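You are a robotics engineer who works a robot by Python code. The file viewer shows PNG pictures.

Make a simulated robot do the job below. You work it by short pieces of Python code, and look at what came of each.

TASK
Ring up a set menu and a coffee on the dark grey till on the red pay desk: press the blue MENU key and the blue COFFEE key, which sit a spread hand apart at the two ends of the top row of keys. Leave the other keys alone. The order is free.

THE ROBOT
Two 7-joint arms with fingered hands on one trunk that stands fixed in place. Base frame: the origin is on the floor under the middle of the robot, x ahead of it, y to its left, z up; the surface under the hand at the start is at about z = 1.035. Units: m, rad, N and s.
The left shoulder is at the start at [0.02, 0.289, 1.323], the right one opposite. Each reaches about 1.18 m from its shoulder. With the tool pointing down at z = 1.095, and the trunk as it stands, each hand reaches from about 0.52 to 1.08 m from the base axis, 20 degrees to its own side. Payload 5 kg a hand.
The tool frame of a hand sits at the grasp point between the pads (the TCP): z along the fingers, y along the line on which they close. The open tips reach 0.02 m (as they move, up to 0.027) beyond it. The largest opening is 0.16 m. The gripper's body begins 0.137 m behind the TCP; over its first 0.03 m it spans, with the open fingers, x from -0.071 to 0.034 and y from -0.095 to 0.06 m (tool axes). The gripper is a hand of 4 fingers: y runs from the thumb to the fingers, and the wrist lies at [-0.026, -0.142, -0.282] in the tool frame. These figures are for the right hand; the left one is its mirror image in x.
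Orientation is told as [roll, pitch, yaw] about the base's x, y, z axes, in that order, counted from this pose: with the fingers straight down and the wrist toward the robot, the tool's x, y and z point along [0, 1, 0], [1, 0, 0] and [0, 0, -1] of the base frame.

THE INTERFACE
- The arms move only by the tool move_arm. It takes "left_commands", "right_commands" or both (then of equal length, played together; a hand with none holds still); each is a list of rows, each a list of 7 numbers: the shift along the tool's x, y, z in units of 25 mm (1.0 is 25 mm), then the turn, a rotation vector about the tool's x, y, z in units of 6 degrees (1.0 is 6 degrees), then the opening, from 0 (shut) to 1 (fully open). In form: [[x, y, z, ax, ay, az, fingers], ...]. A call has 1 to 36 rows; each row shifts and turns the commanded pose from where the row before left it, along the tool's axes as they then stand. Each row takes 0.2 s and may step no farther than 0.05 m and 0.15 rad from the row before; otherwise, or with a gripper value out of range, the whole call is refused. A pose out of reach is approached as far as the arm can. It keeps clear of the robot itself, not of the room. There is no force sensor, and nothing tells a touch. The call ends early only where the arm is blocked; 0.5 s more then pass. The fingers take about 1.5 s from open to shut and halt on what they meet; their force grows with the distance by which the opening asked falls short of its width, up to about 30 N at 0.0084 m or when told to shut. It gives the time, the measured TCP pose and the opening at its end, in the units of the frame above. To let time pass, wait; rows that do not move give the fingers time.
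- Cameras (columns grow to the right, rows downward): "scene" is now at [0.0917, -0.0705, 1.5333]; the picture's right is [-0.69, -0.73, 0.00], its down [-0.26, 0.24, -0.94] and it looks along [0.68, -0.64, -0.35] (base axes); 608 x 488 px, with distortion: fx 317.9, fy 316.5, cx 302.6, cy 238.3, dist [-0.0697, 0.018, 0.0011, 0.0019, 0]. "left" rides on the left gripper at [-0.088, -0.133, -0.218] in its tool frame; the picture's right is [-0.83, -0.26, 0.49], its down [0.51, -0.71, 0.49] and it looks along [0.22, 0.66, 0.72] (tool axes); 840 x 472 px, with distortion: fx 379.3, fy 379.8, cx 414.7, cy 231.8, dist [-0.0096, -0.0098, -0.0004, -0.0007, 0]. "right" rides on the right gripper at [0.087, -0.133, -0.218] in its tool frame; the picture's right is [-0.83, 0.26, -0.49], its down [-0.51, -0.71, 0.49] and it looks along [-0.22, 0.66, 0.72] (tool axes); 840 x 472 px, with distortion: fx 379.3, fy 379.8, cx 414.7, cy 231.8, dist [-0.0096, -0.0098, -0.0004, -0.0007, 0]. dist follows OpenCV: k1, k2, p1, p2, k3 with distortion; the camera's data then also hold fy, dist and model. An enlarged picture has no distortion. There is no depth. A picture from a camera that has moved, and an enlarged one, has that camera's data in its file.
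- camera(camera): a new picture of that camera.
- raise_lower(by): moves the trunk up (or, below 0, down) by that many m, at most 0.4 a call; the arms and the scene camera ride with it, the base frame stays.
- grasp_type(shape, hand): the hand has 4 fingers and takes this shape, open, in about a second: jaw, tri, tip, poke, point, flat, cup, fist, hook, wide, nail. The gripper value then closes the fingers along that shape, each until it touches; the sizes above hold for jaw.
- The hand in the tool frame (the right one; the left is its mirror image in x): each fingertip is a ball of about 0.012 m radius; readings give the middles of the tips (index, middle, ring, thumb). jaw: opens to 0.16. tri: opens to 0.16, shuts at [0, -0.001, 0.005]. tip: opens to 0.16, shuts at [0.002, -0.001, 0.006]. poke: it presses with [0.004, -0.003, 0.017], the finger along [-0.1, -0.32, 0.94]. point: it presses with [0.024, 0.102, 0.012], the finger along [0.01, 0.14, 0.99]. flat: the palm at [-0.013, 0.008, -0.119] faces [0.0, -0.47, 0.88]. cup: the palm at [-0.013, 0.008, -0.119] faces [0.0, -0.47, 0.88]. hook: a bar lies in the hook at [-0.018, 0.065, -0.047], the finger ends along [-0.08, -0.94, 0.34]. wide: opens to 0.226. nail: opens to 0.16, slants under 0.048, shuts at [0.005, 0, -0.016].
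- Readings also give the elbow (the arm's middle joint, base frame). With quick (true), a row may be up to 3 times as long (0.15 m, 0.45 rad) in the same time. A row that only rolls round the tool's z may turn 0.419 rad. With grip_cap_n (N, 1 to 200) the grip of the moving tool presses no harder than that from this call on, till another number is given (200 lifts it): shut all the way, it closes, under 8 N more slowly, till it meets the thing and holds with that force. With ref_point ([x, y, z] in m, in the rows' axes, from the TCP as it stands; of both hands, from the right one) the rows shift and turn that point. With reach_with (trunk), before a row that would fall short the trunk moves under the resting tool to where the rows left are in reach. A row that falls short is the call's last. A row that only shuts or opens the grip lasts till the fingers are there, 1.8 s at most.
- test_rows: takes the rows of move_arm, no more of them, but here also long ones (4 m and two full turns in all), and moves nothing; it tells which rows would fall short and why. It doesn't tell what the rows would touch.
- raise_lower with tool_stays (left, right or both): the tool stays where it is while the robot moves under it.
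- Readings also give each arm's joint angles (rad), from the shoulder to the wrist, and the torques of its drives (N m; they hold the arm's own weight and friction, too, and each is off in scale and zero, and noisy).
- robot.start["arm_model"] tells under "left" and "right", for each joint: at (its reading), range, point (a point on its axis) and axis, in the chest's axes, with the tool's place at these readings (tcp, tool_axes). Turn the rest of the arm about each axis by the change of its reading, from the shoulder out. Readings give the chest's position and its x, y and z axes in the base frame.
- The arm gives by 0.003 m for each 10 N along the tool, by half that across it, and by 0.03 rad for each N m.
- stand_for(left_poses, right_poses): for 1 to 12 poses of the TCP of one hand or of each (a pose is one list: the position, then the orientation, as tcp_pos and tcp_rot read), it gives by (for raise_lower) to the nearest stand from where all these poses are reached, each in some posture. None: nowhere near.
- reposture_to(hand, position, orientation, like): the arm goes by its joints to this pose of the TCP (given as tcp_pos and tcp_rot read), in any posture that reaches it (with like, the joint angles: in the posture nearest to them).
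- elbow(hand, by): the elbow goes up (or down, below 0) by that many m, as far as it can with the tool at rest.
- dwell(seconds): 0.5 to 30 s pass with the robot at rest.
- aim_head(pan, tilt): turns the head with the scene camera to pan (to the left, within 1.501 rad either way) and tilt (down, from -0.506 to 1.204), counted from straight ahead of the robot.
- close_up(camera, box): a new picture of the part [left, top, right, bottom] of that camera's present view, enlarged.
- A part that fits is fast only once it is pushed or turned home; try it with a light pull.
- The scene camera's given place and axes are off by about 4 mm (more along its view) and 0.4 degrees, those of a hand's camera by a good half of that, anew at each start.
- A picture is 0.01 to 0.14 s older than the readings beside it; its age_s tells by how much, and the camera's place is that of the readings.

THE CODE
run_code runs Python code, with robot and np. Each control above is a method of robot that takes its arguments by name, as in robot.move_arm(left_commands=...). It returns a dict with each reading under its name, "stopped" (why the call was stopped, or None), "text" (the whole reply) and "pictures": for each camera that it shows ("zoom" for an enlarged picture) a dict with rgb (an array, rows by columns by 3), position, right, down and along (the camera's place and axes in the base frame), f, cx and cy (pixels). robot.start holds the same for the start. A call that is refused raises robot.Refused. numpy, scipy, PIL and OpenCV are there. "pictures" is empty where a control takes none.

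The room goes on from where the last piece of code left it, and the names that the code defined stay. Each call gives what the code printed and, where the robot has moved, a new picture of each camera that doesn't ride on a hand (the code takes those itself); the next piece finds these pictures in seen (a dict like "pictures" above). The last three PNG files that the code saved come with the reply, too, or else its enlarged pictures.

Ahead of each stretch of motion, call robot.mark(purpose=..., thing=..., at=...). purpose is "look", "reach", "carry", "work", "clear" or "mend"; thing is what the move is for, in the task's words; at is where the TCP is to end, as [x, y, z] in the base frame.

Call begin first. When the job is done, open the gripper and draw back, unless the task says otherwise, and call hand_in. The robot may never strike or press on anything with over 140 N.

Request:
begin()

```text
The code runs in /workdir/runs/start0.
t: 0.0
left_tcp_pos: [0.7429, -0.0959, 1.3081]
left_tcp_rot: [0.0, -0.001, 0.002]
left_gripper_width: 0.1596
left_shape: jaw
left_fingertips: [[-0.0105, 0.0917, 0.005], [0.0196, 0.0919, 0.0059], [0.0477, 0.0935, 0.0007], [-0.0002, -0.0928, 0.0031]]
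left_joint angles: [2.29, 0.063, 1.161, 1.319, 1.747, 1.196, -1.93]
left_joint torques: [46.84, 8.56, 18.53, -12.91, -1.85, -1.95, 0.08]
left_elbow: [0.3654, 0.2873, 1.6076]
right_tcp_pos: [0.5712, -0.6238, 1.3077]
right_tcp_rot: [0.001, 0.001, 0.0]
right_gripper_width: 0.1596
right_shape: jaw
right_fingertips: [[0.0113, 0.0907, 0.005], [-0.0187, 0.0917, 0.006], [-0.048, 0.0934, -0.0002], [0.0002, -0.0932, 0.0036]]
right_joint angles: [2.553, -0.124, -1.159, 1.768, -1.845, 1.159, 1.623]
right_joint torques: [23.76, -10.13, -12.68, -8.96, 5.34, -0.12, -0.02]
right_elbow: [0.2786, -0.2652, 1.6873]
trunk travel left (down, up): [-0.325, 0.365]
chest position: [0.0103, -0.0037, 1.3226]
chest axes: [[1.0, 0.0002, -0.0075], [-0.0002, 1.0, 0.0029], [0.0075, -0.0029, 1.0]]
head pan, tilt: [-0.756, 0.347]
at 0 s; pictures: scene
```

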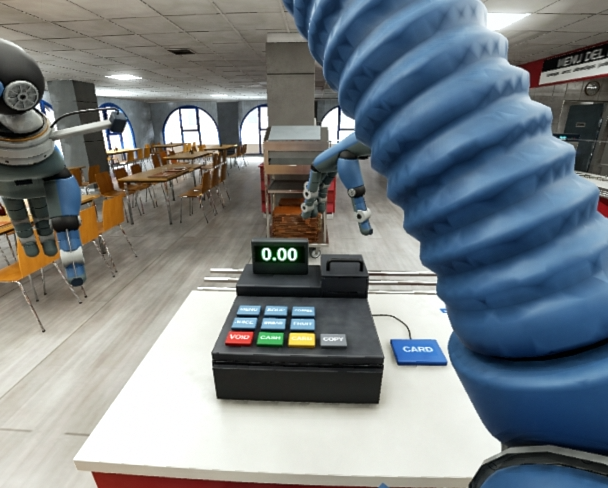

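```python
from PIL import Image
import json
print(robot.start.keys())
print({k:v for k,v in robot.start['pictures']['scene'].items() if k!='rgb'})
z=robot.close_up(camera='scene', box=[200,270,400,410])
print(z['text'])
Z=z['pictures']['zoom']
print({k:v for k,v in Z.items() if k!='rgb'}, Z['rgb'].shape)
Image.fromarray(Z['rgb']).save('z0.png')
R=robot.camera(camera='right')['pictures']['right']
L=robot.camera(camera='left')['pictures']['left']
Image.fromarray(R['rgb']).save('r0.png');Image.fromarray(L['rgb']).save('l0.png')
print({k:v for k,v in R.items() if k!='rgb'})
print({k:v for k,v in L.items() if k!='rgb'})
print(robot.start['arm_model'])
```

```text
dict_keys(['stopped', 'text', 't', 'left_tcp_pos', 'left_tcp_rot', 'left_gripper_width', 'left_shape', 'left_fingertips', 'left_joint angles', 'left_joint torques', 'left_elbow', 'right_tcp_pos', 'right_tcp_rot', 'right_gripper_width', 'right_shape', 'right_fingertips', 'right_joint angles', 'right_joint torques', 'right_elbow', 'trunk travel left (down, up)', 'chest position', 'chest axes', 'head pan, tilt', 'pictures', 'arm_model'])
{'position': array([ 0.0917, -0.0705,  1.5333]), 'right': array([-0.6851, -0.7284,  0.003 ]), 'down': array([-0.2553,  0.2362, -0.9376]), 'along': array([ 0.6822, -0.6431, -0.3478]), 'f': 317.9, 'cx': 302.6, 'cy': 238.3, 'fy': 316.5, 'dist': array([-0.0697,  0.018 ,  0.0011,  0.0019,  0.    ]), 'model': 'radial', 'age_s': 0.125}
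2.97 times; it has an f, cx and cy of its own
{'position': array([ 0.0917, -0.0705,  1.5333]), 'right': array([-0.6851, -0.7284,  0.003 ]), 'down': array([-0.2553,  0.2362, -0.9376]), 'along': array([ 0.6822, -0.6431, -0.3478]), 'f': 942.9, 'cx': 313.0, 'cy': -66.5, 'age_s': 0.125} (486, 608, 3)
{'position': array([ 0.4391, -0.5356,  1.5261]), 'right': array([ 0.2597, -0.8345,  0.486 ]), 'down': array([-0.7088, -0.5065, -0.4911]), 'along': array([ 0.656 , -0.2169, -0.723 ]), 'f': 379.3, 'cx': 414.7, 'cy': 231.8, 'fy': 379.8, 'dist': array([-0.0096, -0.0098, -0.0004, -0.0007,  0.    ]), 'model': 'radial', 'age_s': 0.096}
{'position': array([ 0.6097, -0.1809,  1.5256]), 'right': array([-0.2584, -0.8346, -0.4864]), 'down': array([-0.71  ,  0.5056, -0.4903]), 'along': array([ 0.6552,  0.2186, -0.7231]), 'f': 379.3, 'cx': 414.7, 'cy': 231.8, 'fy': 379.8, 'dist': array([-0.0096, -0.0098, -0.0004, -0.0007,  0.    ]), 'model': 'radial', 'age_s': 0.129}
{'left': {'at': [2.29022, 0.06231, 1.15977, 1.31895, 1.74707, 1.19503, -1.93051], 'range': [[-1.15192, 2.96706], [-0.40143, 2.56563], [-2.56563, 2.56563], [0.03491, 2.51327], [-2.86234, 2.86234], [-2.00713, 2.00713], [-3.00197, 3.00197]], 'point': [[0.0101, 0.212, 0.0004], [0.0101, 0.2929, 0.0002], [0.1102, 0.3015, 0.0891], [0.3543, 0.2898, 0.2877], [0.4407, 0.1848, 0.301], [0.5766, -0.0596, 0.2772], [0.6103, -0.0598, 0.2338]], 'axis': [[0.0, -1.0, 0.0029], [-0.6645, 0.0022, 0.7473], [-0.7458, -0.0641, -0.663], [0.5906, 0.3967, -0.7027], [-0.4842, 0.8709, 0.0847], [0.7391, 0.3553, 0.5723], [-0.6133, 0.0037, 0.7898]], 'slides': [False, False, False, False, False, False, False], 'tcp': [0.7231, -0.0874, -0.0025], 'tool_axes': [[-0.0005, 1.0, -0.005], [0.9999, 0.0006, 0.0145], [0.0145, -0.005, -0.9999]]}, 'right': {'at': [2.55272, -0.12427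, -1.15838, 1.76819, -1.84411, 1.15907, 1.62228], 'range': [[-1.15192, 2.96706], [-0.40143, 2.56563], [-2.56563, 2.56563], [0.03491, 2.51327], [-2.86234, 2.86234], [-2.00713, 2.00713], [-3.00197, 3.00197]], 'point': [[0.0101, -0.2044, 0.0016], [0.0101, -0.2853, 0.0018], [0.0832, -0.2683, 0.113], [0.2676, -0.2603, 0.3683], [0.3262, -0.3832, 0.3582], [0.4055, -0.6405, 0.2788], [0.4393, -0.6407, 0.2354]], 'axis': [[0.0, -1.0, 0.0029], [0.8357, -0.0016, -0.5492], [0.545, 0.1263, 0.8289], [0.7383, 0.3962, -0.5458], [0.2828, -0.9165, -0.2828], [0.7889, 0.0546, 0.612], [0.6131, -0.0037, -0.79]], 'slides': [False, False, False, False, False, False, False], 'tcp': [0.552, -0.6154, -0.0012], 'tool_axes': [[-0.0001, 1.0, -0.0048], [0.9999, 0.0002, 0.0142], [0.0142, -0.0048, -0.9999]]}}
at 0 s; pictures: z0.png, r0.png, l0.png
```

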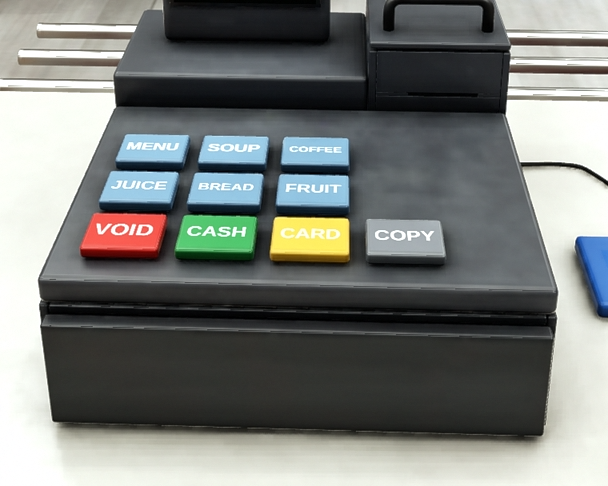

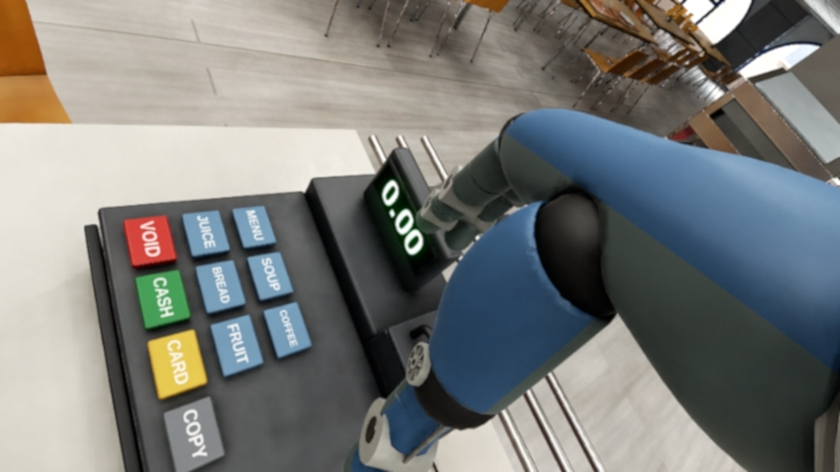

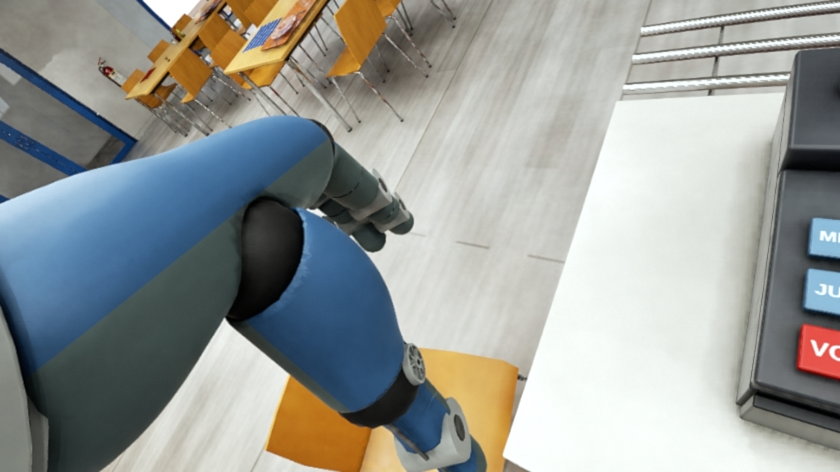

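```python
ZS=robot.close_up(camera='scene', box=[220,285,340,365])['pictures']['zoom']
ZR=robot.close_up(camera='right', box=[110,180,390,420])['pictures']['zoom']
ZL=robot.close_up(camera='left', box=[700,190,840,400])['pictures']['zoom']
for n,p in (('zs',ZS),('zr',ZR),('zl',ZL)):
    print({k:v for k,v in p.items() if k!='rgb'}, p['rgb'].shape)
    im=Image.fromarray(p['rgb']); im=im.resize((im.width*2,im.height*2),Image.LANCZOS); im.save(n+'.png')
```

```text
{'position': array([ 0.0917, -0.0705,  1.5333]), 'right': array([-0.6851, -0.7284,  0.003 ]), 'down': array([-0.2553,  0.2362, -0.9376]), 'along': array([ 0.6822, -0.6431, -0.3478]), 'f': 1587.4, 'cx': 419.5, 'cy': -196.6, 'age_s': 0.125} (486, 608, 3)
{'position': array([ 0.4391, -0.5356,  1.5261]), 'right': array([ 0.2597, -0.8345,  0.486 ]), 'down': array([-0.7088, -0.5065, -0.4911]), 'along': array([ 0.656 , -0.2169, -0.723 ]), 'f': 739.4, 'cx': 745.6, 'cy': 101.6, 'age_s': 0.096} (475, 840, 3)
{'position': array([ 0.6097, -0.1809,  1.5256]), 'right': array([-0.2584, -0.8346, -0.4864]), 'down': array([-0.71  ,  0.5056, -0.4903]), 'along': array([ 0.6552,  0.2186, -0.7231]), 'f': 823.6, 'cx': -149.1, 'cy': 93.1, 'age_s': 0.129} (475, 840, 3)
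at 0 s; pictures: zs.png, zr.png, zl.png
```

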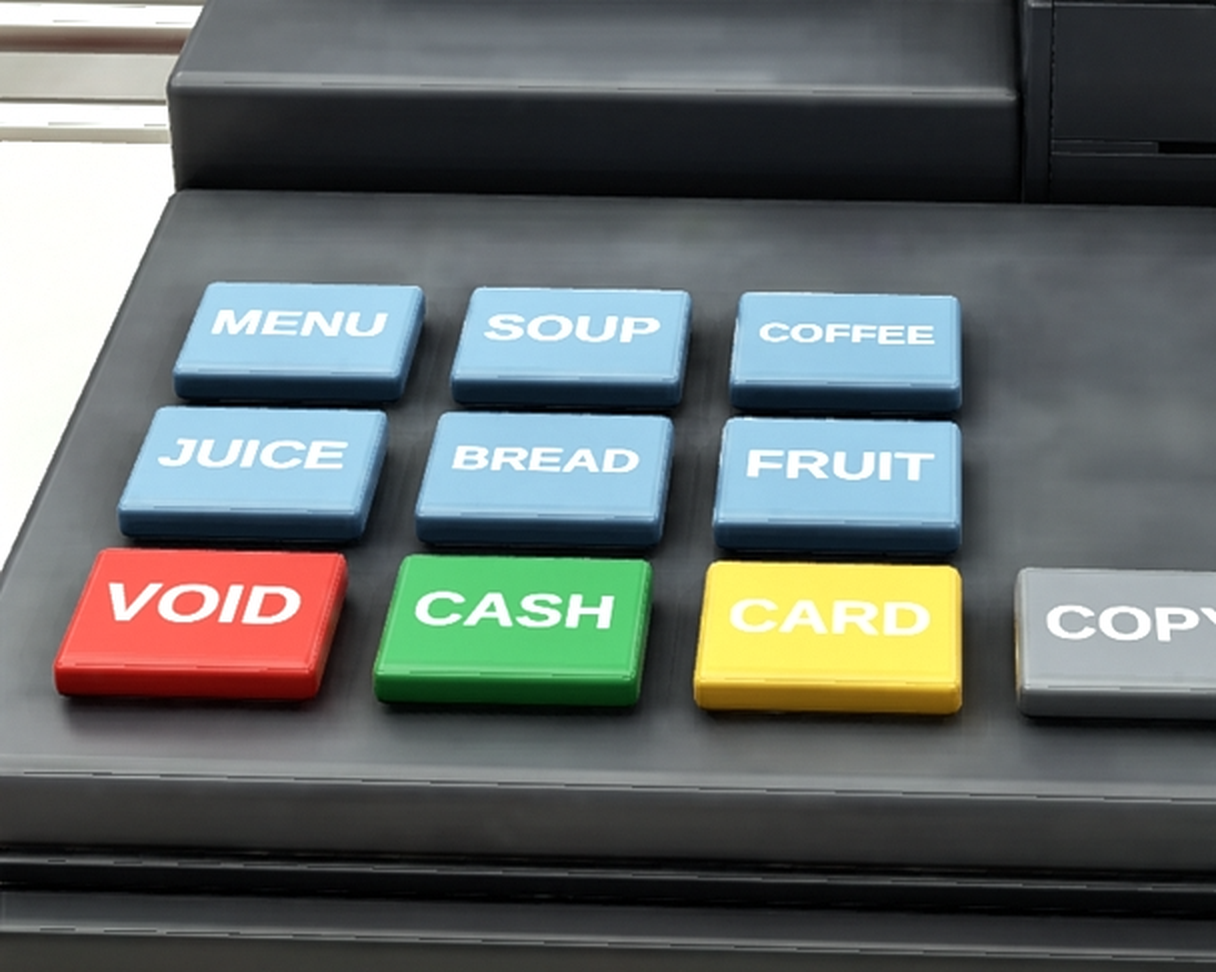

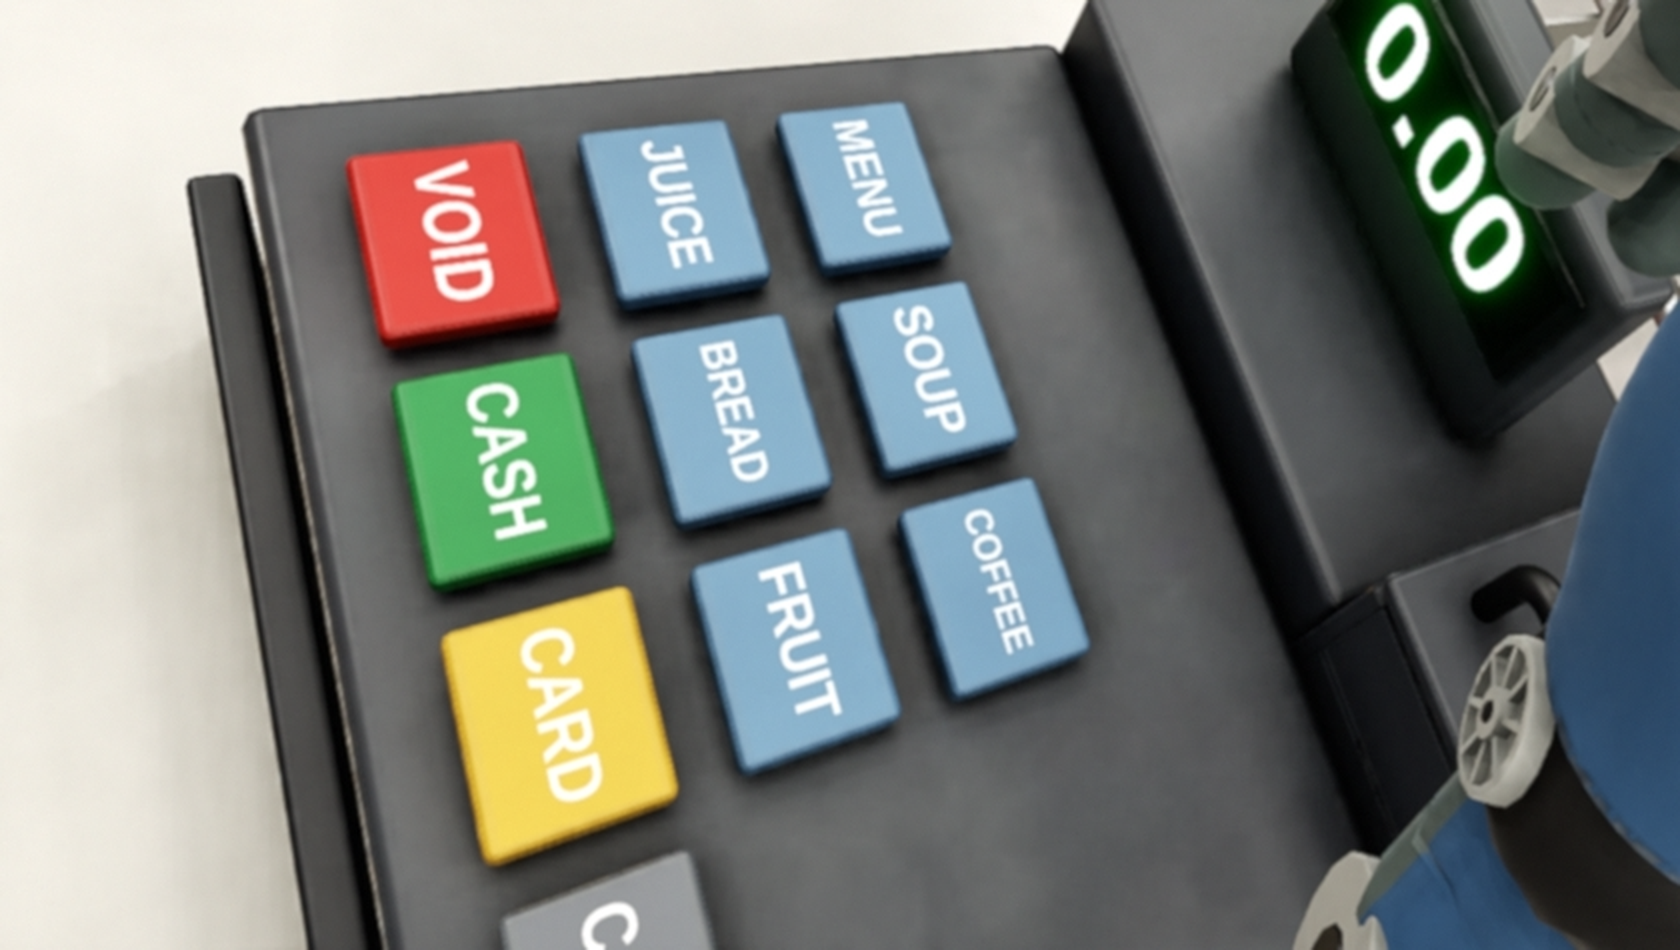

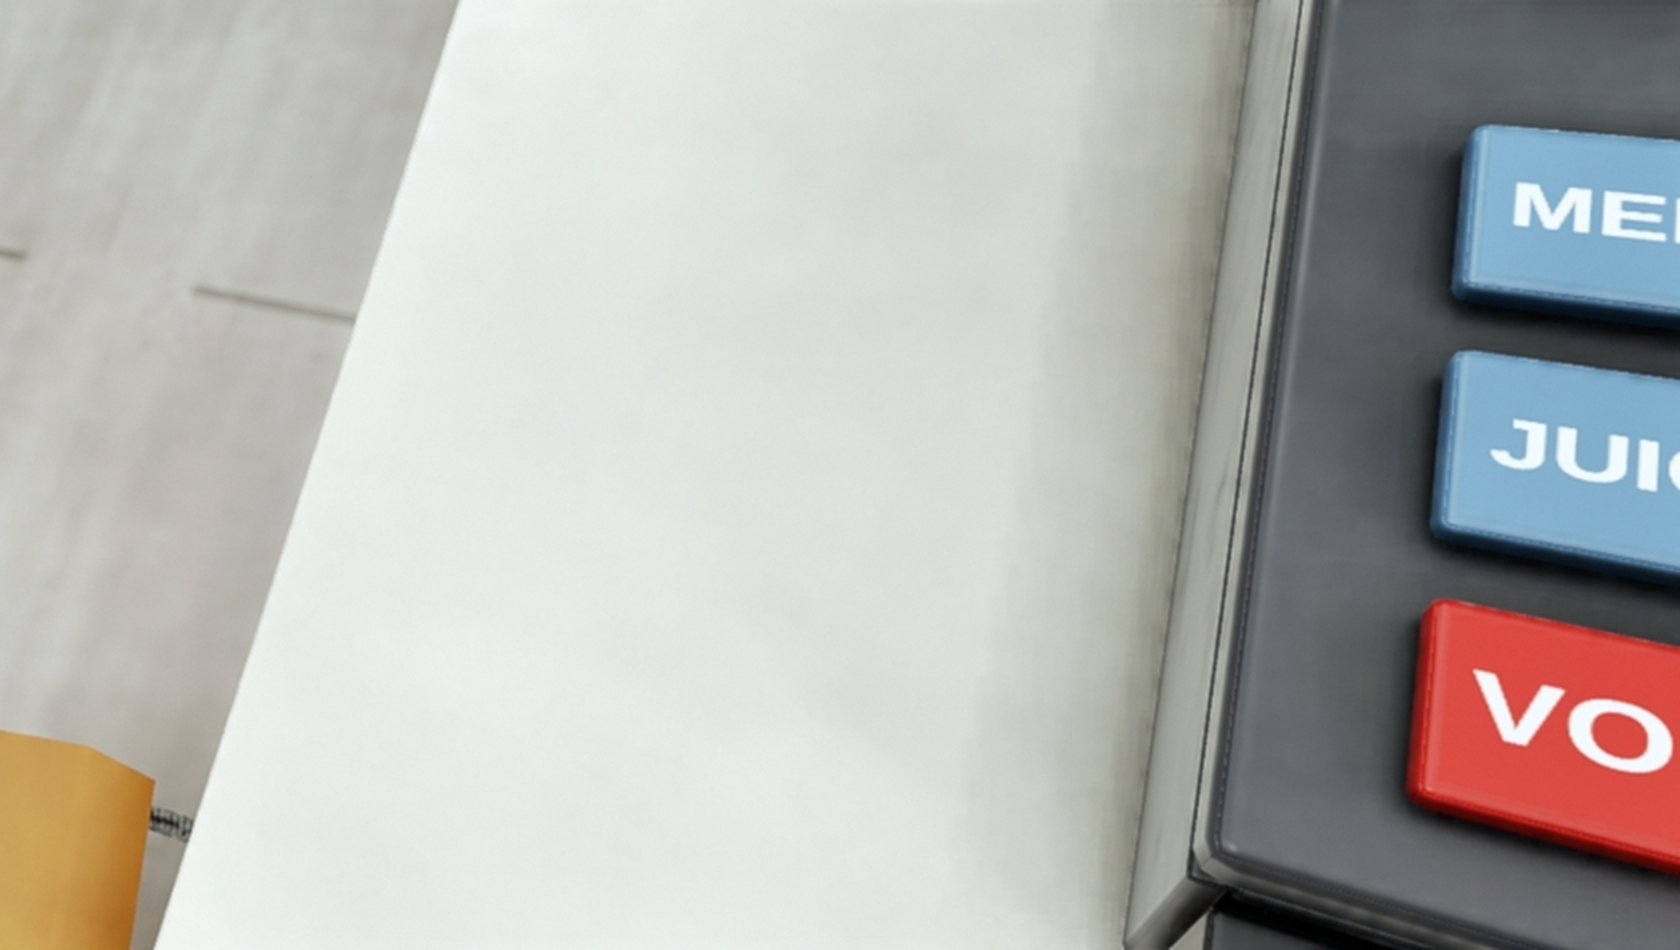

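```python
def ray(p,u,v,s=2):
    u=(u+0.5)/s-0.5; v=(v+0.5)/s-0.5
    d=p['along']+p['right']*(u-p['cx'])/p['f']+p['down']*(v-p['cy'])/p.get('fy',p['f'])
    return p['position'],d/np.linalg.norm(d)
def tri(rs):
    A=np.zeros((3,3));b=np.zeros(3)
    for o,d in rs:
        M=np.eye(3)-np.outer(d,d);A+=M;b+=M@o
    x=np.linalg.solve(A,b)
    return x,[round(float(np.linalg.norm(np.cross(x-o,d))),4) for o,d in rs]
pts={
'menu_bl':((209,283),(903,102),(1476,124)),
'menu_br':((424,287),(950,247),None),
'menu_fr':((403,376),(826,266),None),
'menu_fl':((175,371),(781,115),(1457,283)),
'cof_bl':((741,293),(1031,478),None),
'cof_br':((961,297),(1089,648),None),
'cof_fr':((961,388),(958,696),None),
'cof_fl':((730,383),(902,514),None),
'void_bl':((100,549),(518,141),(1431,599)),
'void_br':((347,554),(559,313),None),
'void_fr':((318,675),(388,338),None),
'void_fl':((55,668),(349,158),(1413,790)),
'card_bl':((708,561),(627,587),None),
'card_br':((961,567),(678,793),None),
'card_fr':((961,690),(490,862),None),
'card_fl':((695,684),(443,636),None),
'juice_bl':((157,407),(724,121),(1454,350)),
'juice_fl':((120,510),(582,137),(1436,523)),
'deck_bl':((176,192),(1058,48),None),
}
P={}
for k,(a,b,c) in pts.items():
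    rs=[ray(ZS,*a),ray(ZR,*b)]
    x,e=tri(rs);P[k]=x
    s=f'{k} {x.round(4)} {e}'
    if c:
        x3,e3=tri(rs+[ray(ZL,*c)]);x2,e2=tri([rs[1],ray(ZL,*c)]); s+=f' | {x3.round(4)} {e3} | {x2.round(4)} {e2}'
    print(s)
menu=np.mean([P[k] for k in P if k.startswith('menu')],0);cof=np.mean([P[k] for k in P if k.startswith('cof')],0)
print(menu,cof,np.linalg.norm(menu-cof))
K=np.array([P[k] for k in P if k!='deck_bl']);c=K.mean(0);n=np.linalg.svd(K-c)[2][2];n*=np.sign(n[2]);print(n,((K-c)@n).round(4))
print(np.degrees(np.arctan2(*(menu-cof)[1::-1])))
```

```text
menu_bl [ 0.7545 -0.4575  1.06  ] [0.002, 0.002] | [ 0.7631 -0.4565  1.0516] [0.0071, 0.0018, 0.0059] | [ 0.7672 -0.454   1.0454] [0.0005, 0.0005]
menu_br [ 0.7123 -0.4989  1.0601] [0.0018, 0.0018]
menu_fr [ 0.6837 -0.4704  1.0593] [0.0025, 0.0025]
menu_fl [ 0.726  -0.4288  1.059 ] [0.0021, 0.0021] | [ 0.7338 -0.4269  1.0508] [0.0074, 0.0015, 0.0065] | [ 0.7379 -0.424   1.0436] [0.0002, 0.0002]
cof_bl [ 0.6524 -0.5611  1.0588] [0.0016, 0.0016]
cof_br [ 0.6106 -0.6029  1.0589] [0.0022, 0.0022]
cof_fr [ 0.5814 -0.5739  1.0577] [0.0019, 0.0019]
cof_fl [ 0.6234 -0.5319  1.0578] [0.0012, 0.0012]
void_bl [ 0.6727 -0.3751  1.0597] [0.0015, 0.0015] | [ 0.679  -0.3723  1.0524] [0.007, 0.0015, 0.0065] | [ 0.6824 -0.3689  1.0444] [0.0006, 0.0006]
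void_br [ 0.6307 -0.4172  1.0594] [0.0011, 0.0011]
void_fr [ 0.6019 -0.388   1.058 ] [0.0021, 0.0021]
void_fl [ 0.6433 -0.3456  1.0589] [0.0018, 0.0018] | [ 0.6493 -0.3426  1.0518] [0.007, 0.0017, 0.0064] | [ 0.6522 -0.3387  1.0444] [0.0009, 0.0009]
card_bl [ 0.5703 -0.4786  1.0589] [0.0009, 0.0009]
card_br [ 0.5286 -0.5207  1.0587] [0.0017, 0.0017]
card_fr [ 0.4987 -0.4911  1.0572] [0.0013, 0.0013]
card_fl [ 0.5405 -0.4486  1.0577] [0.0011, 0.0011]
juice_bl [ 0.7135 -0.4162  1.0598] [0.0015, 0.0015] | [ 0.721  -0.4143  1.0519] [0.0069, 0.0017, 0.0062] | [ 0.7248 -0.4115  1.0445] [0.0007, 0.0007]
juice_fl [ 0.6845 -0.3874  1.0585] [0.0017, 0.0017] | [ 0.6915 -0.385   1.0507] [0.0072, 0.0017, 0.0065] | [ 0.6951 -0.3816  1.0431] [0.0008, 0.0008]
deck_bl [ 0.8228 -0.4889  1.046 ] [0.0021, 0.0021]
[ 0.71912225 -0.46391346  1.05961979] [ 0.61694564 -0.56742737  1.05832137] 0.14545403421389744
[-9.03938391e-03  5.40213844e-05  9.99959142e-01] [ 0.0001  0.0006  0.0001 -0.0006 -0.0001  0.0003 -0.0006 -0.0009  0.0006
  0.0007 -0.0005 -0.      0.0007  0.0009 -0.0004 -0.0003  0.0003 -0.0008]
45.372503234798344
at 0 s; pictures: none, as the robot has not moved
```

```python
ZS2=robot.close_up(camera='scene', box=[225,225,385,325])['pictures']['zoom']
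ZR2=robot.close_up(camera='right', box=[270,110,520,410])['pictures']['zoom']
for n,p in (('zs2',ZS2),('zr2',ZR2)):
    im=Image.fromarray(p['rgb']); im=im.resize((im.width*2,im.height*2),Image.LANCZOS); im.save(n+'.png')
robot.mark(purpose='reach',thing='blue COFFEE key',at=[0.62,-0.566,1.09])
r=robot.grasp_type(shape='poke',hand='right')
print(r['text'])
R1=robot.camera(camera='right')['pictures']['right']
Image.fromarray(R1['rgb']).save('r1.png')
```

```text
t: 1.6
left_tcp_pos: [0.7424, -0.0963, 1.3085]
left_tcp_rot: [0.002, 0.001, 0.002]
left_gripper_width: 0.1596
left_shape: jaw
left_fingertips: [[-0.0105, 0.0917, 0.005], [0.0196, 0.0919, 0.0059], [0.0477, 0.0935, 0.0007], [-0.0002, -0.0928, 0.0031]]
left_joint angles: [2.29, 0.061, 1.161, 1.316, 1.749, 1.197, -1.932]
left_joint torques: [46.03, 8.57, 18.13, -13.46, -1.91, -1.92, 0.12]
left_elbow: [0.3654, 0.2873, 1.6076]
right_tcp_pos: [0.5714, -0.624, 1.3093]
right_tcp_rot: [-0.002, 0.004, 0.001]
right_gripper_width: 0.0
right_shape: poke
right_fingertips: [[0.0036, 0.0079, 0.0074], [-0.0158, -0.0046, -0.0711], [-0.0445, -0.0112, -0.0822], [0.0181, -0.0025, -0.0575]]
right_joint angles: [2.552, -0.126, -1.159, 1.766, -1.847, 1.161, 1.623]
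right_joint torques: [25.04, -10.64, -12.62, -9.1, 5.19, -0.26, -0.23]
right_elbow: [0.2786, -0.2647, 1.6878]
trunk travel left (down, up): [-0.325, 0.365]
chest position: [0.01, -0.0036, 1.3226]
chest axes: [[1.0, 0.0, -0.0072], [0.0001, 1.0, 0.0028], [0.0072, -0.0028, 1.0]]
head pan, tilt: [-0.756, 0.347]
at 2 s; pictures: scene, zs2.png, zr2.png, r1.png
```

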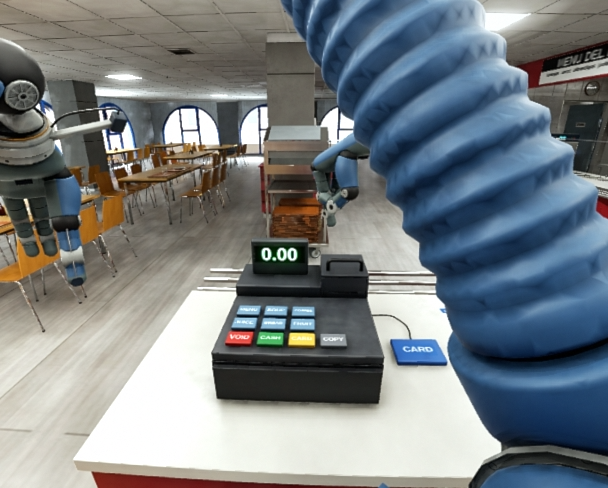

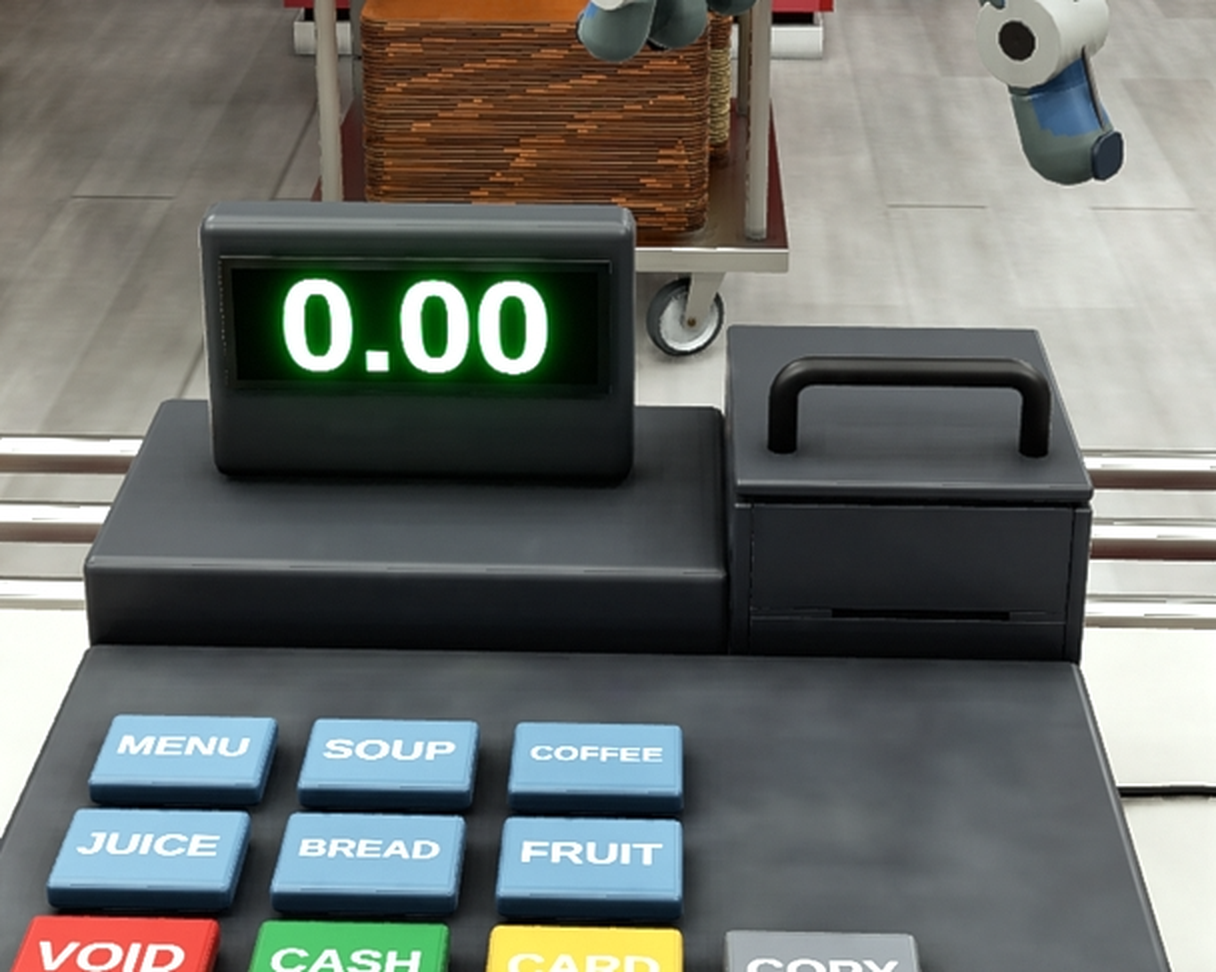

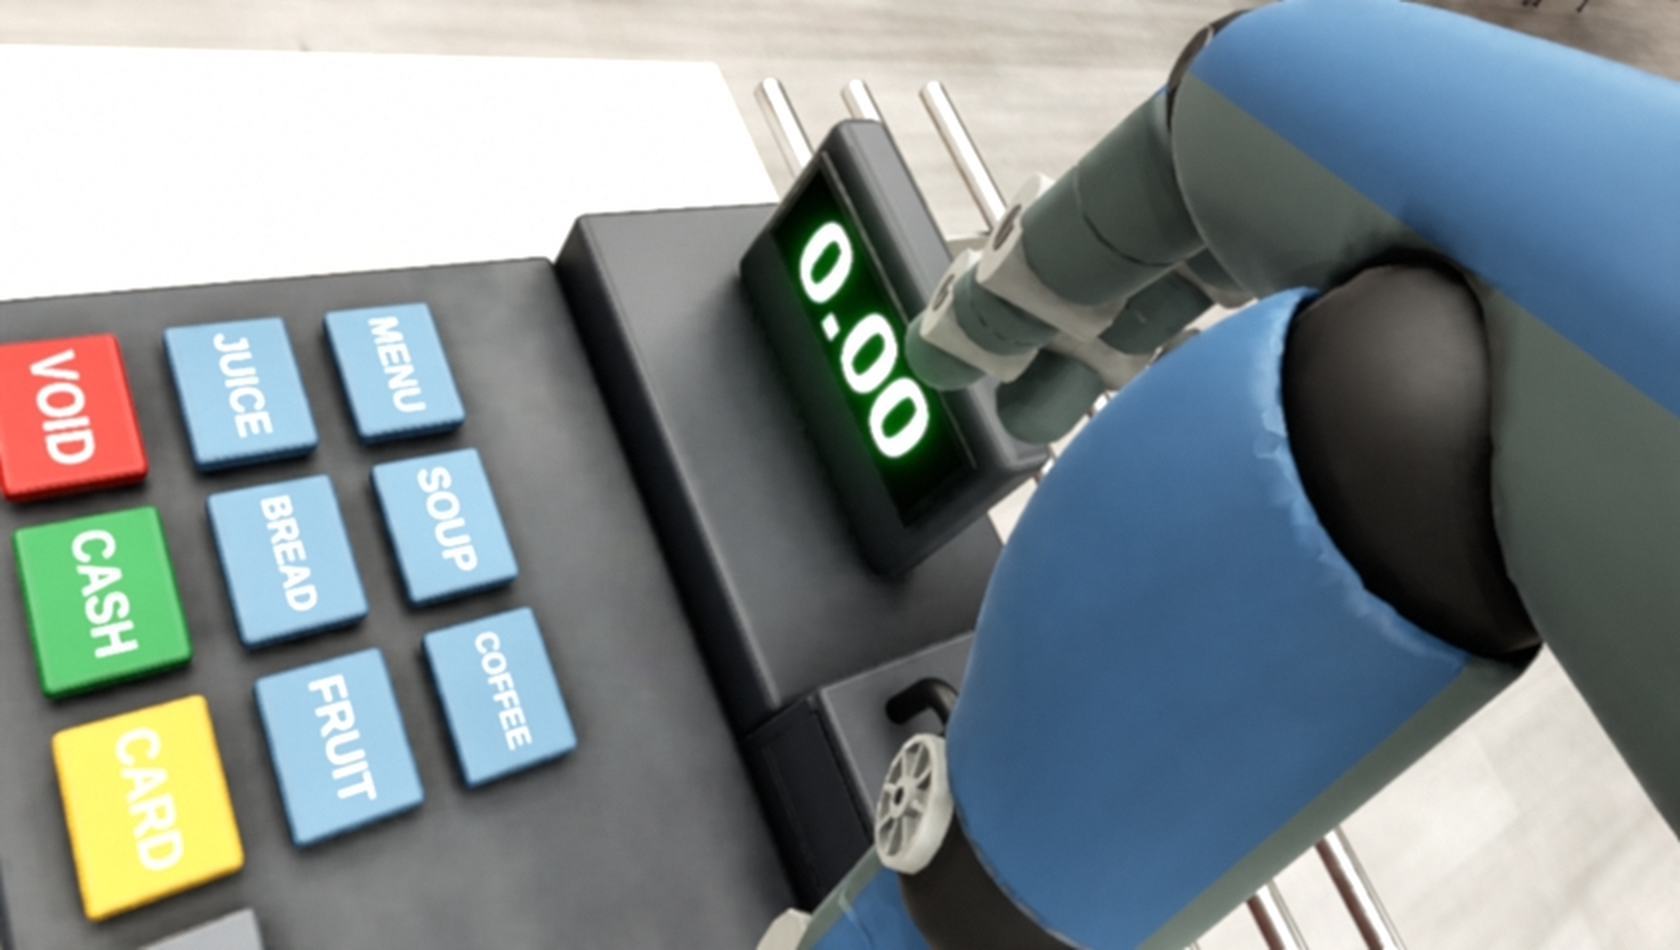

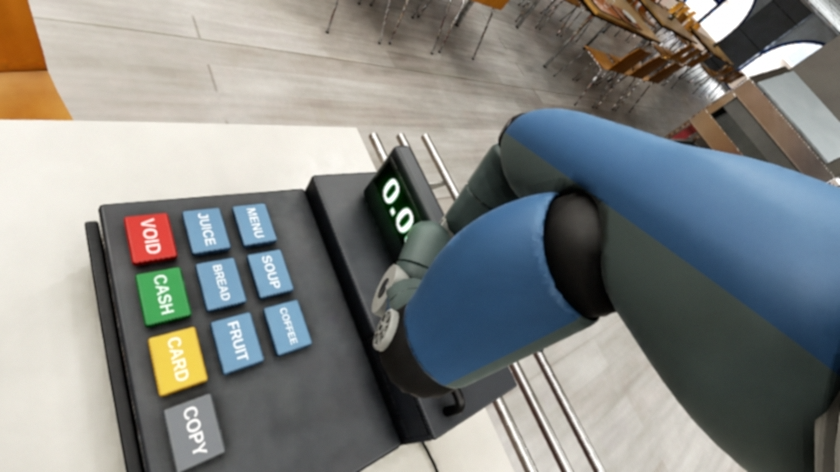

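```python
from scipy.spatial.transform import Rotation as Rot
from scipy.optimize import least_squares
for k,(a,b) in {'step_fl':((88,563),(583,218)),'step_fr':((724,574),(778,706)),'printer_fl':((735,488),(822,690)),'disp_tl':((205,215),(840,124)),'disp_br':((630,478),(890,578)),'dot':((377,361),(832,326))}.items():
    x,e=tri([ray(ZS2,*a),ray(ZR2,*b)]);print(k,x.round(3),e)
def proj(p,X,dp=np.zeros(6),s=2):
    Rc=np.array([p['right'],p['down'],p['along']]).T
    q=Rot.from_rotvec(dp[3:]).as_matrix().T@(Rc.T@(X-p['position'])-dp[:3])
    return (np.array([p['cx']+p['f']*q[0]/q[2],p['cy']+p['f']*q[1]/q[2]])+0.5)*s-0.5
names=[k for k in pts]
obs=[]
for k in names:
    for ci,(p,uv) in enumerate(zip((ZS,ZR,ZL),pts[k])):
        if uv: obs.append((k,ci,p,np.array(uv,float)))
def BA(obs,names,P0):
    sig=np.array([[.003,.003,.005]+[np.radians(.3)]*3,[.0018,.0018,.003]+[np.radians(.18)]*3,[.0018,.0018,.003]+[np.radians(.18)]*3])
    def f(x):
        C=x[:18].reshape(3,6);X=dict(zip(names,x[18:].reshape(-1,3)))
        return np.concatenate([(C/sig).ravel()]+[(proj(p,X[k],C[ci])-uv)/3 for k,ci,p,uv in obs])
    s=least_squares(f,np.r_[np.zeros(18),np.ravel([P0[k] for k in names])],x_scale=0.003)
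    cov=np.linalg.inv(s.jac.T@s.jac)
    return s.x[:18].reshape(3,6),dict(zip(names,s.x[18:].reshape(-1,3))),np.sqrt(np.diag(cov))[18:].reshape(-1,3),s
C,X,sd,s=BA(obs,names,P)
print(C.round(4),s.cost,sd[0],sd[4])
menu=np.mean([X[k] for k in X if k.startswith('menu')],0);cof=np.mean([X[k] for k in X if k.startswith('cof')],0)
print(menu,cof,X['deck_bl'])
R0=np.array([[0,1,0],[1,0,0],[0,0,-1.]]).T
def Rof(rpy): return Rot.from_euler('xyz',rpy).as_matrix()@R0
def rows_for(p0,Ra,poses,g=1.0):
    rows=[];p=np.array(p0,float);Rc=Ra
    for q,Rq in poses:
        rows.append([*(Rc.T@(q-p)/0.025),*(Rot.from_matrix(Rc.T@Rq).as_rotvec()/np.radians(6)),g]);p=q;Rc=Rq
    return [[float(v) for v in r] for r in rows]
Rp=Rot.from_euler('z',-0.6).as_matrix()@Rot.from_euler('y',-0.17).as_matrix()@R0
print(Rp@np.array([-0.1,-0.32,0.94]))
tipT=np.array([0.004,0.002,0.018])
p0=np.array(r['right_tcp_pos']);Ra=Rof(r['right_tcp_rot'])
ps=[(cof+[0,0,.05]-Rp@tipT,Rp),(cof+[0,0,-.01]-Rp@tipT,Rp),(menu+[0,0,.04]-Rp@tipT,Rp),(menu+[0,0,-.01]-Rp@tipT,Rp),(menu+[-.06,0.03,.2]-Rp@tipT,Rp)]
print(robot.test_rows(right_commands=rows_for(p0,Ra,ps))['text'])
```

```text
step_fl [ 0.827 -0.493  1.08 ] [0.002, 0.002]
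step_fr [ 0.654 -0.668  1.079] [0.0025, 0.0025]
printer_fl [ 0.651 -0.672  1.115] [0.0016, 0.0016]
disp_tl [ 0.843 -0.568  1.2  ] [0.0008, 0.0008]
disp_br [ 0.735 -0.697  1.08 ] [0.0021, 0.0021]
dot [ 0.795 -0.612  1.14 ] [0.0023, 0.0023]
[[-0.0014  0.0009 -0.0075 -0.0022 -0.0058  0.0017]
 [-0.0003 -0.0008  0.0021  0.0002  0.0003  0.0009]
 [ 0.0013 -0.0006 -0.0026 -0.0001  0.0022 -0.0011]] 7.96276716892808 [0.00312672 0.00213052 0.00451969] [0.00280063 0.00248446 0.00473575]
[ 0.72800023 -0.46140938  1.05017454] [ 0.62345987 -0.56666961  1.04954237] [ 0.83464619 -0.48675338  1.03546162]
[-0.18551019  0.00575152 -0.98058803]
every row is in reach
right fingertips at the last pose, as now bent (base frame): [[0.669, -0.43, 1.264], [0.636, -0.433, 1.338], [0.614, -0.453, 1.348], [0.659, -0.408, 1.326]]
at 2 s; pictures: scene
```

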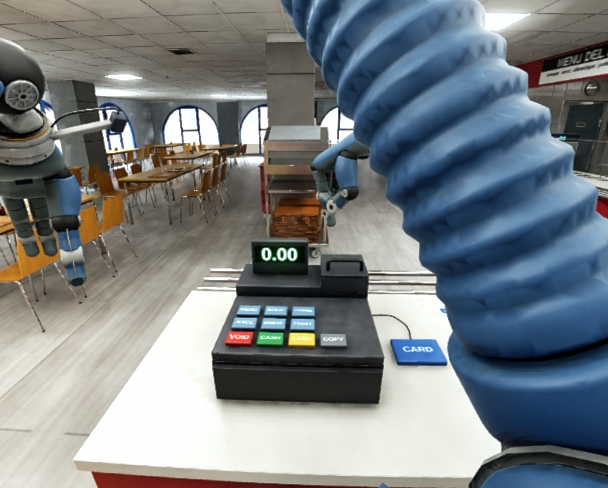

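```python
from scipy.spatial.transform import Slerp
Rp=Rot.from_euler('z',-0.45).as_matrix()@Rot.from_euler('y',-0.2).as_matrix()@R0
def ease(n):
    t=np.arange(1,n+1)/n; return t*t*(3-2*t)
def bez(cp,t):
    cp=[np.array(c,float) for c in cp]
    while len(cp)>1: cp=[(1-t)*a+t*b for a,b in zip(cp[:-1],cp[1:])]
    return cp[0]
hov=cof+[0,0,.03]-Rp@tipT
sl=Slerp([0,1],Rot.from_matrix([Ra,Rp]))
poses=[(bez([p0,[hov[0],hov[1],(p0[2]+hov[2])/2],hov],t),sl(t).as_matrix()) for t in ease(9)]
rows=rows_for(p0,Ra,poses)
print(np.round(rows,2))
robot.mark(purpose='reach',thing='blue COFFEE key',at=hov.round(4).tolist())
r=robot.move_arm(right_commands=rows)
print(r['text']);print(hov)
cmd=(hov,Rp)
R2=robot.camera(camera='right')['pictures']['right']
Image.fromarray(R2['rgb']).save('r2.png')
ZS3=robot.close_up(camera='scene', box=[220,270,340,365])['pictures']['zoom']
def sv(n,p):
    im=Image.fromarray(p['rgb']); im=im.resize((im.width*2,im.height*2),Image.LANCZOS); im.save(n+'.png')
sv('zs3',ZS3)
```

```text
[[ 0.15  0.12  0.29 -0.07 -0.01  0.15  1.  ]
 [ 0.39  0.3   0.78 -0.18 -0.04  0.39  1.  ]
 [ 0.51  0.34  1.14 -0.25 -0.05  0.57  1.  ]
 [ 0.52  0.26  1.35 -0.3  -0.06  0.68  1.  ]
 [ 0.44  0.11  1.42 -0.32 -0.07  0.71  1.  ]
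 [ 0.3  -0.03  1.34 -0.3  -0.06  0.68  1.  ]
 [ 0.15 -0.12  1.12 -0.25 -0.05  0.57  1.  ]
 [ 0.05 -0.12  0.77 -0.18 -0.04  0.39  1.  ]
 [ 0.   -0.06  0.29 -0.07 -0.01  0.15  1.  ]]
t: 4.8
left_tcp_pos: [0.7425, -0.0961, 1.3084]
left_tcp_rot: [0.002, 0.001, 0.002]
left_gripper_width: 0.1596
left_shape: jaw
left_fingertips: [[-0.0105, 0.0917, 0.005], [0.0196, 0.0919, 0.0059], [0.0477, 0.0935, 0.0007], [-0.0002, -0.0928, 0.0031]]
left_joint angles: [2.29, 0.059, 1.161, 1.314, 1.749, 1.199, -1.934]
left_joint torques: [46.56, 8.05, 18.05, -13.28, -1.92, -1.92, 0.06]
left_elbow: [0.3668, 0.2818, 1.6073]
right_tcp_pos: [0.6162, -0.5646, 1.0991]
right_tcp_rot: [0.006, -0.204, -0.452]
right_gripper_width: 0.0
right_shape: poke
right_fingertips: [[0.0063, 0.0008, 0.0056], [-0.0169, -0.0055, -0.0739], [-0.0445, -0.0107, -0.0859], [0.0103, -0.0055, -0.0638]]
right_joint angles: [2.419, -0.218, -0.764, 2.203, -0.777, 0.663, 1.11]
right_joint torques: [26.18, -6.28, -13.84, -6.98, 3.98, 2.93, -0.07]
right_elbow: [0.3314, -0.2161, 1.6375]
right joints allow a turn about the tool's z of: [3.665, -4.363]
trunk travel left (down, up): [-0.325, 0.365]
chest position: [0.0096, -0.0031, 1.3216]
chest axes: [[1.0, 0.0, -0.0074], [0.0, 1.0, 0.0022], [0.0074, -0.0022, 1.0]]
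head pan, tilt: [-0.756, 0.347]
[ 0.61673497 -0.56786335  1.09678623]
at 5 s; pictures: scene, r2.png, zs3.png
```

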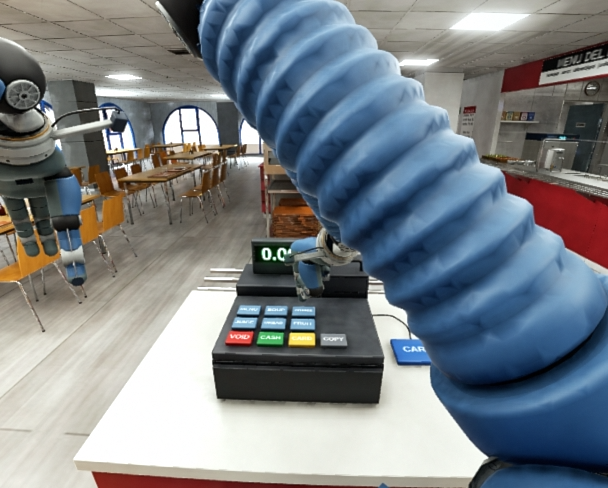

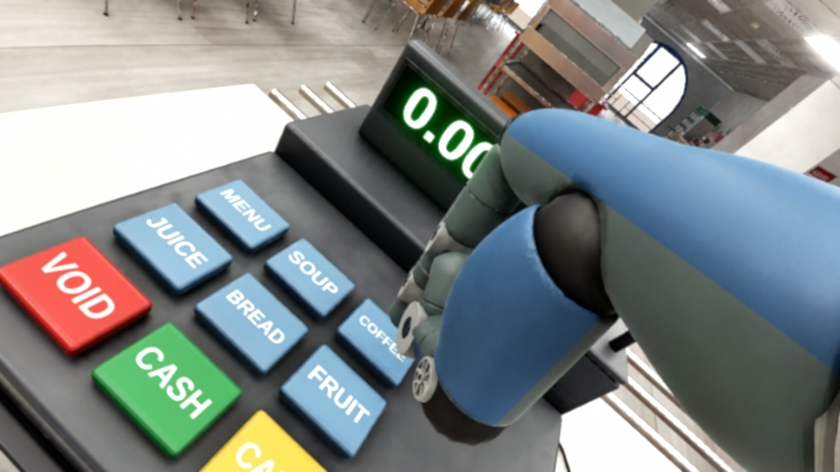

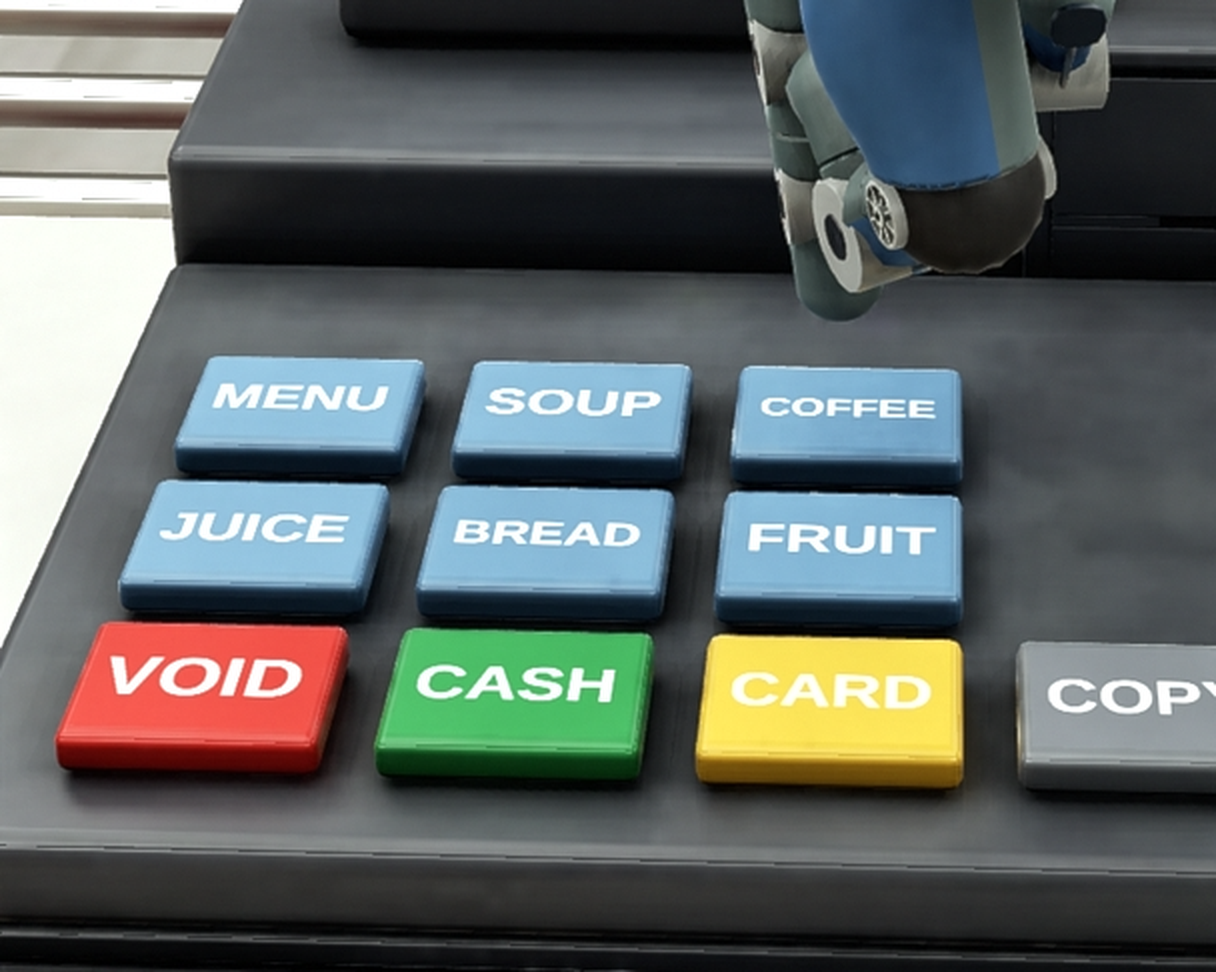

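```python
ZR3=robot.close_up(camera='right', box=[100,165,450,465])['pictures']['zoom']
sv('zr3',ZR3)
for k in X: print(k,proj(ZR3,X[k],C[1]).round(0))
tip=np.array(r['right_tcp_pos'])+Rof(r['right_tcp_rot'])@np.array(r['right_fingertips'][0])
print(tip,proj(ZS3,tip,C[0]),proj(ZR3,tip,C[1]))
```

```text
menu_bl [744.  45.]
menu_br [901. 194.]
menu_fr [783. 263.]
menu_fl [607.  96.]
cof_bl [1141.  415.]
cof_br [1308.  571.]
cof_fr [1234.  688.]
cof_fl [1047.  512.]
void_bl [247. 221.]
void_br [471. 437.]
void_fr [214. 586.]
void_fl [-48. 330.]
card_bl [808. 760.]
card_br [1047.  991.]
card_fr [ 880. 1256.]
card_fl [597. 978.]
juice_bl [539. 118.]
juice_fl [347. 191.]
deck_bl [846. -39.]
[ 0.62068464 -0.55973687  1.09381531] [837.66368294 283.83983254] [1253.74252848  462.22499062]
at 5 s; pictures: zr3.png
```

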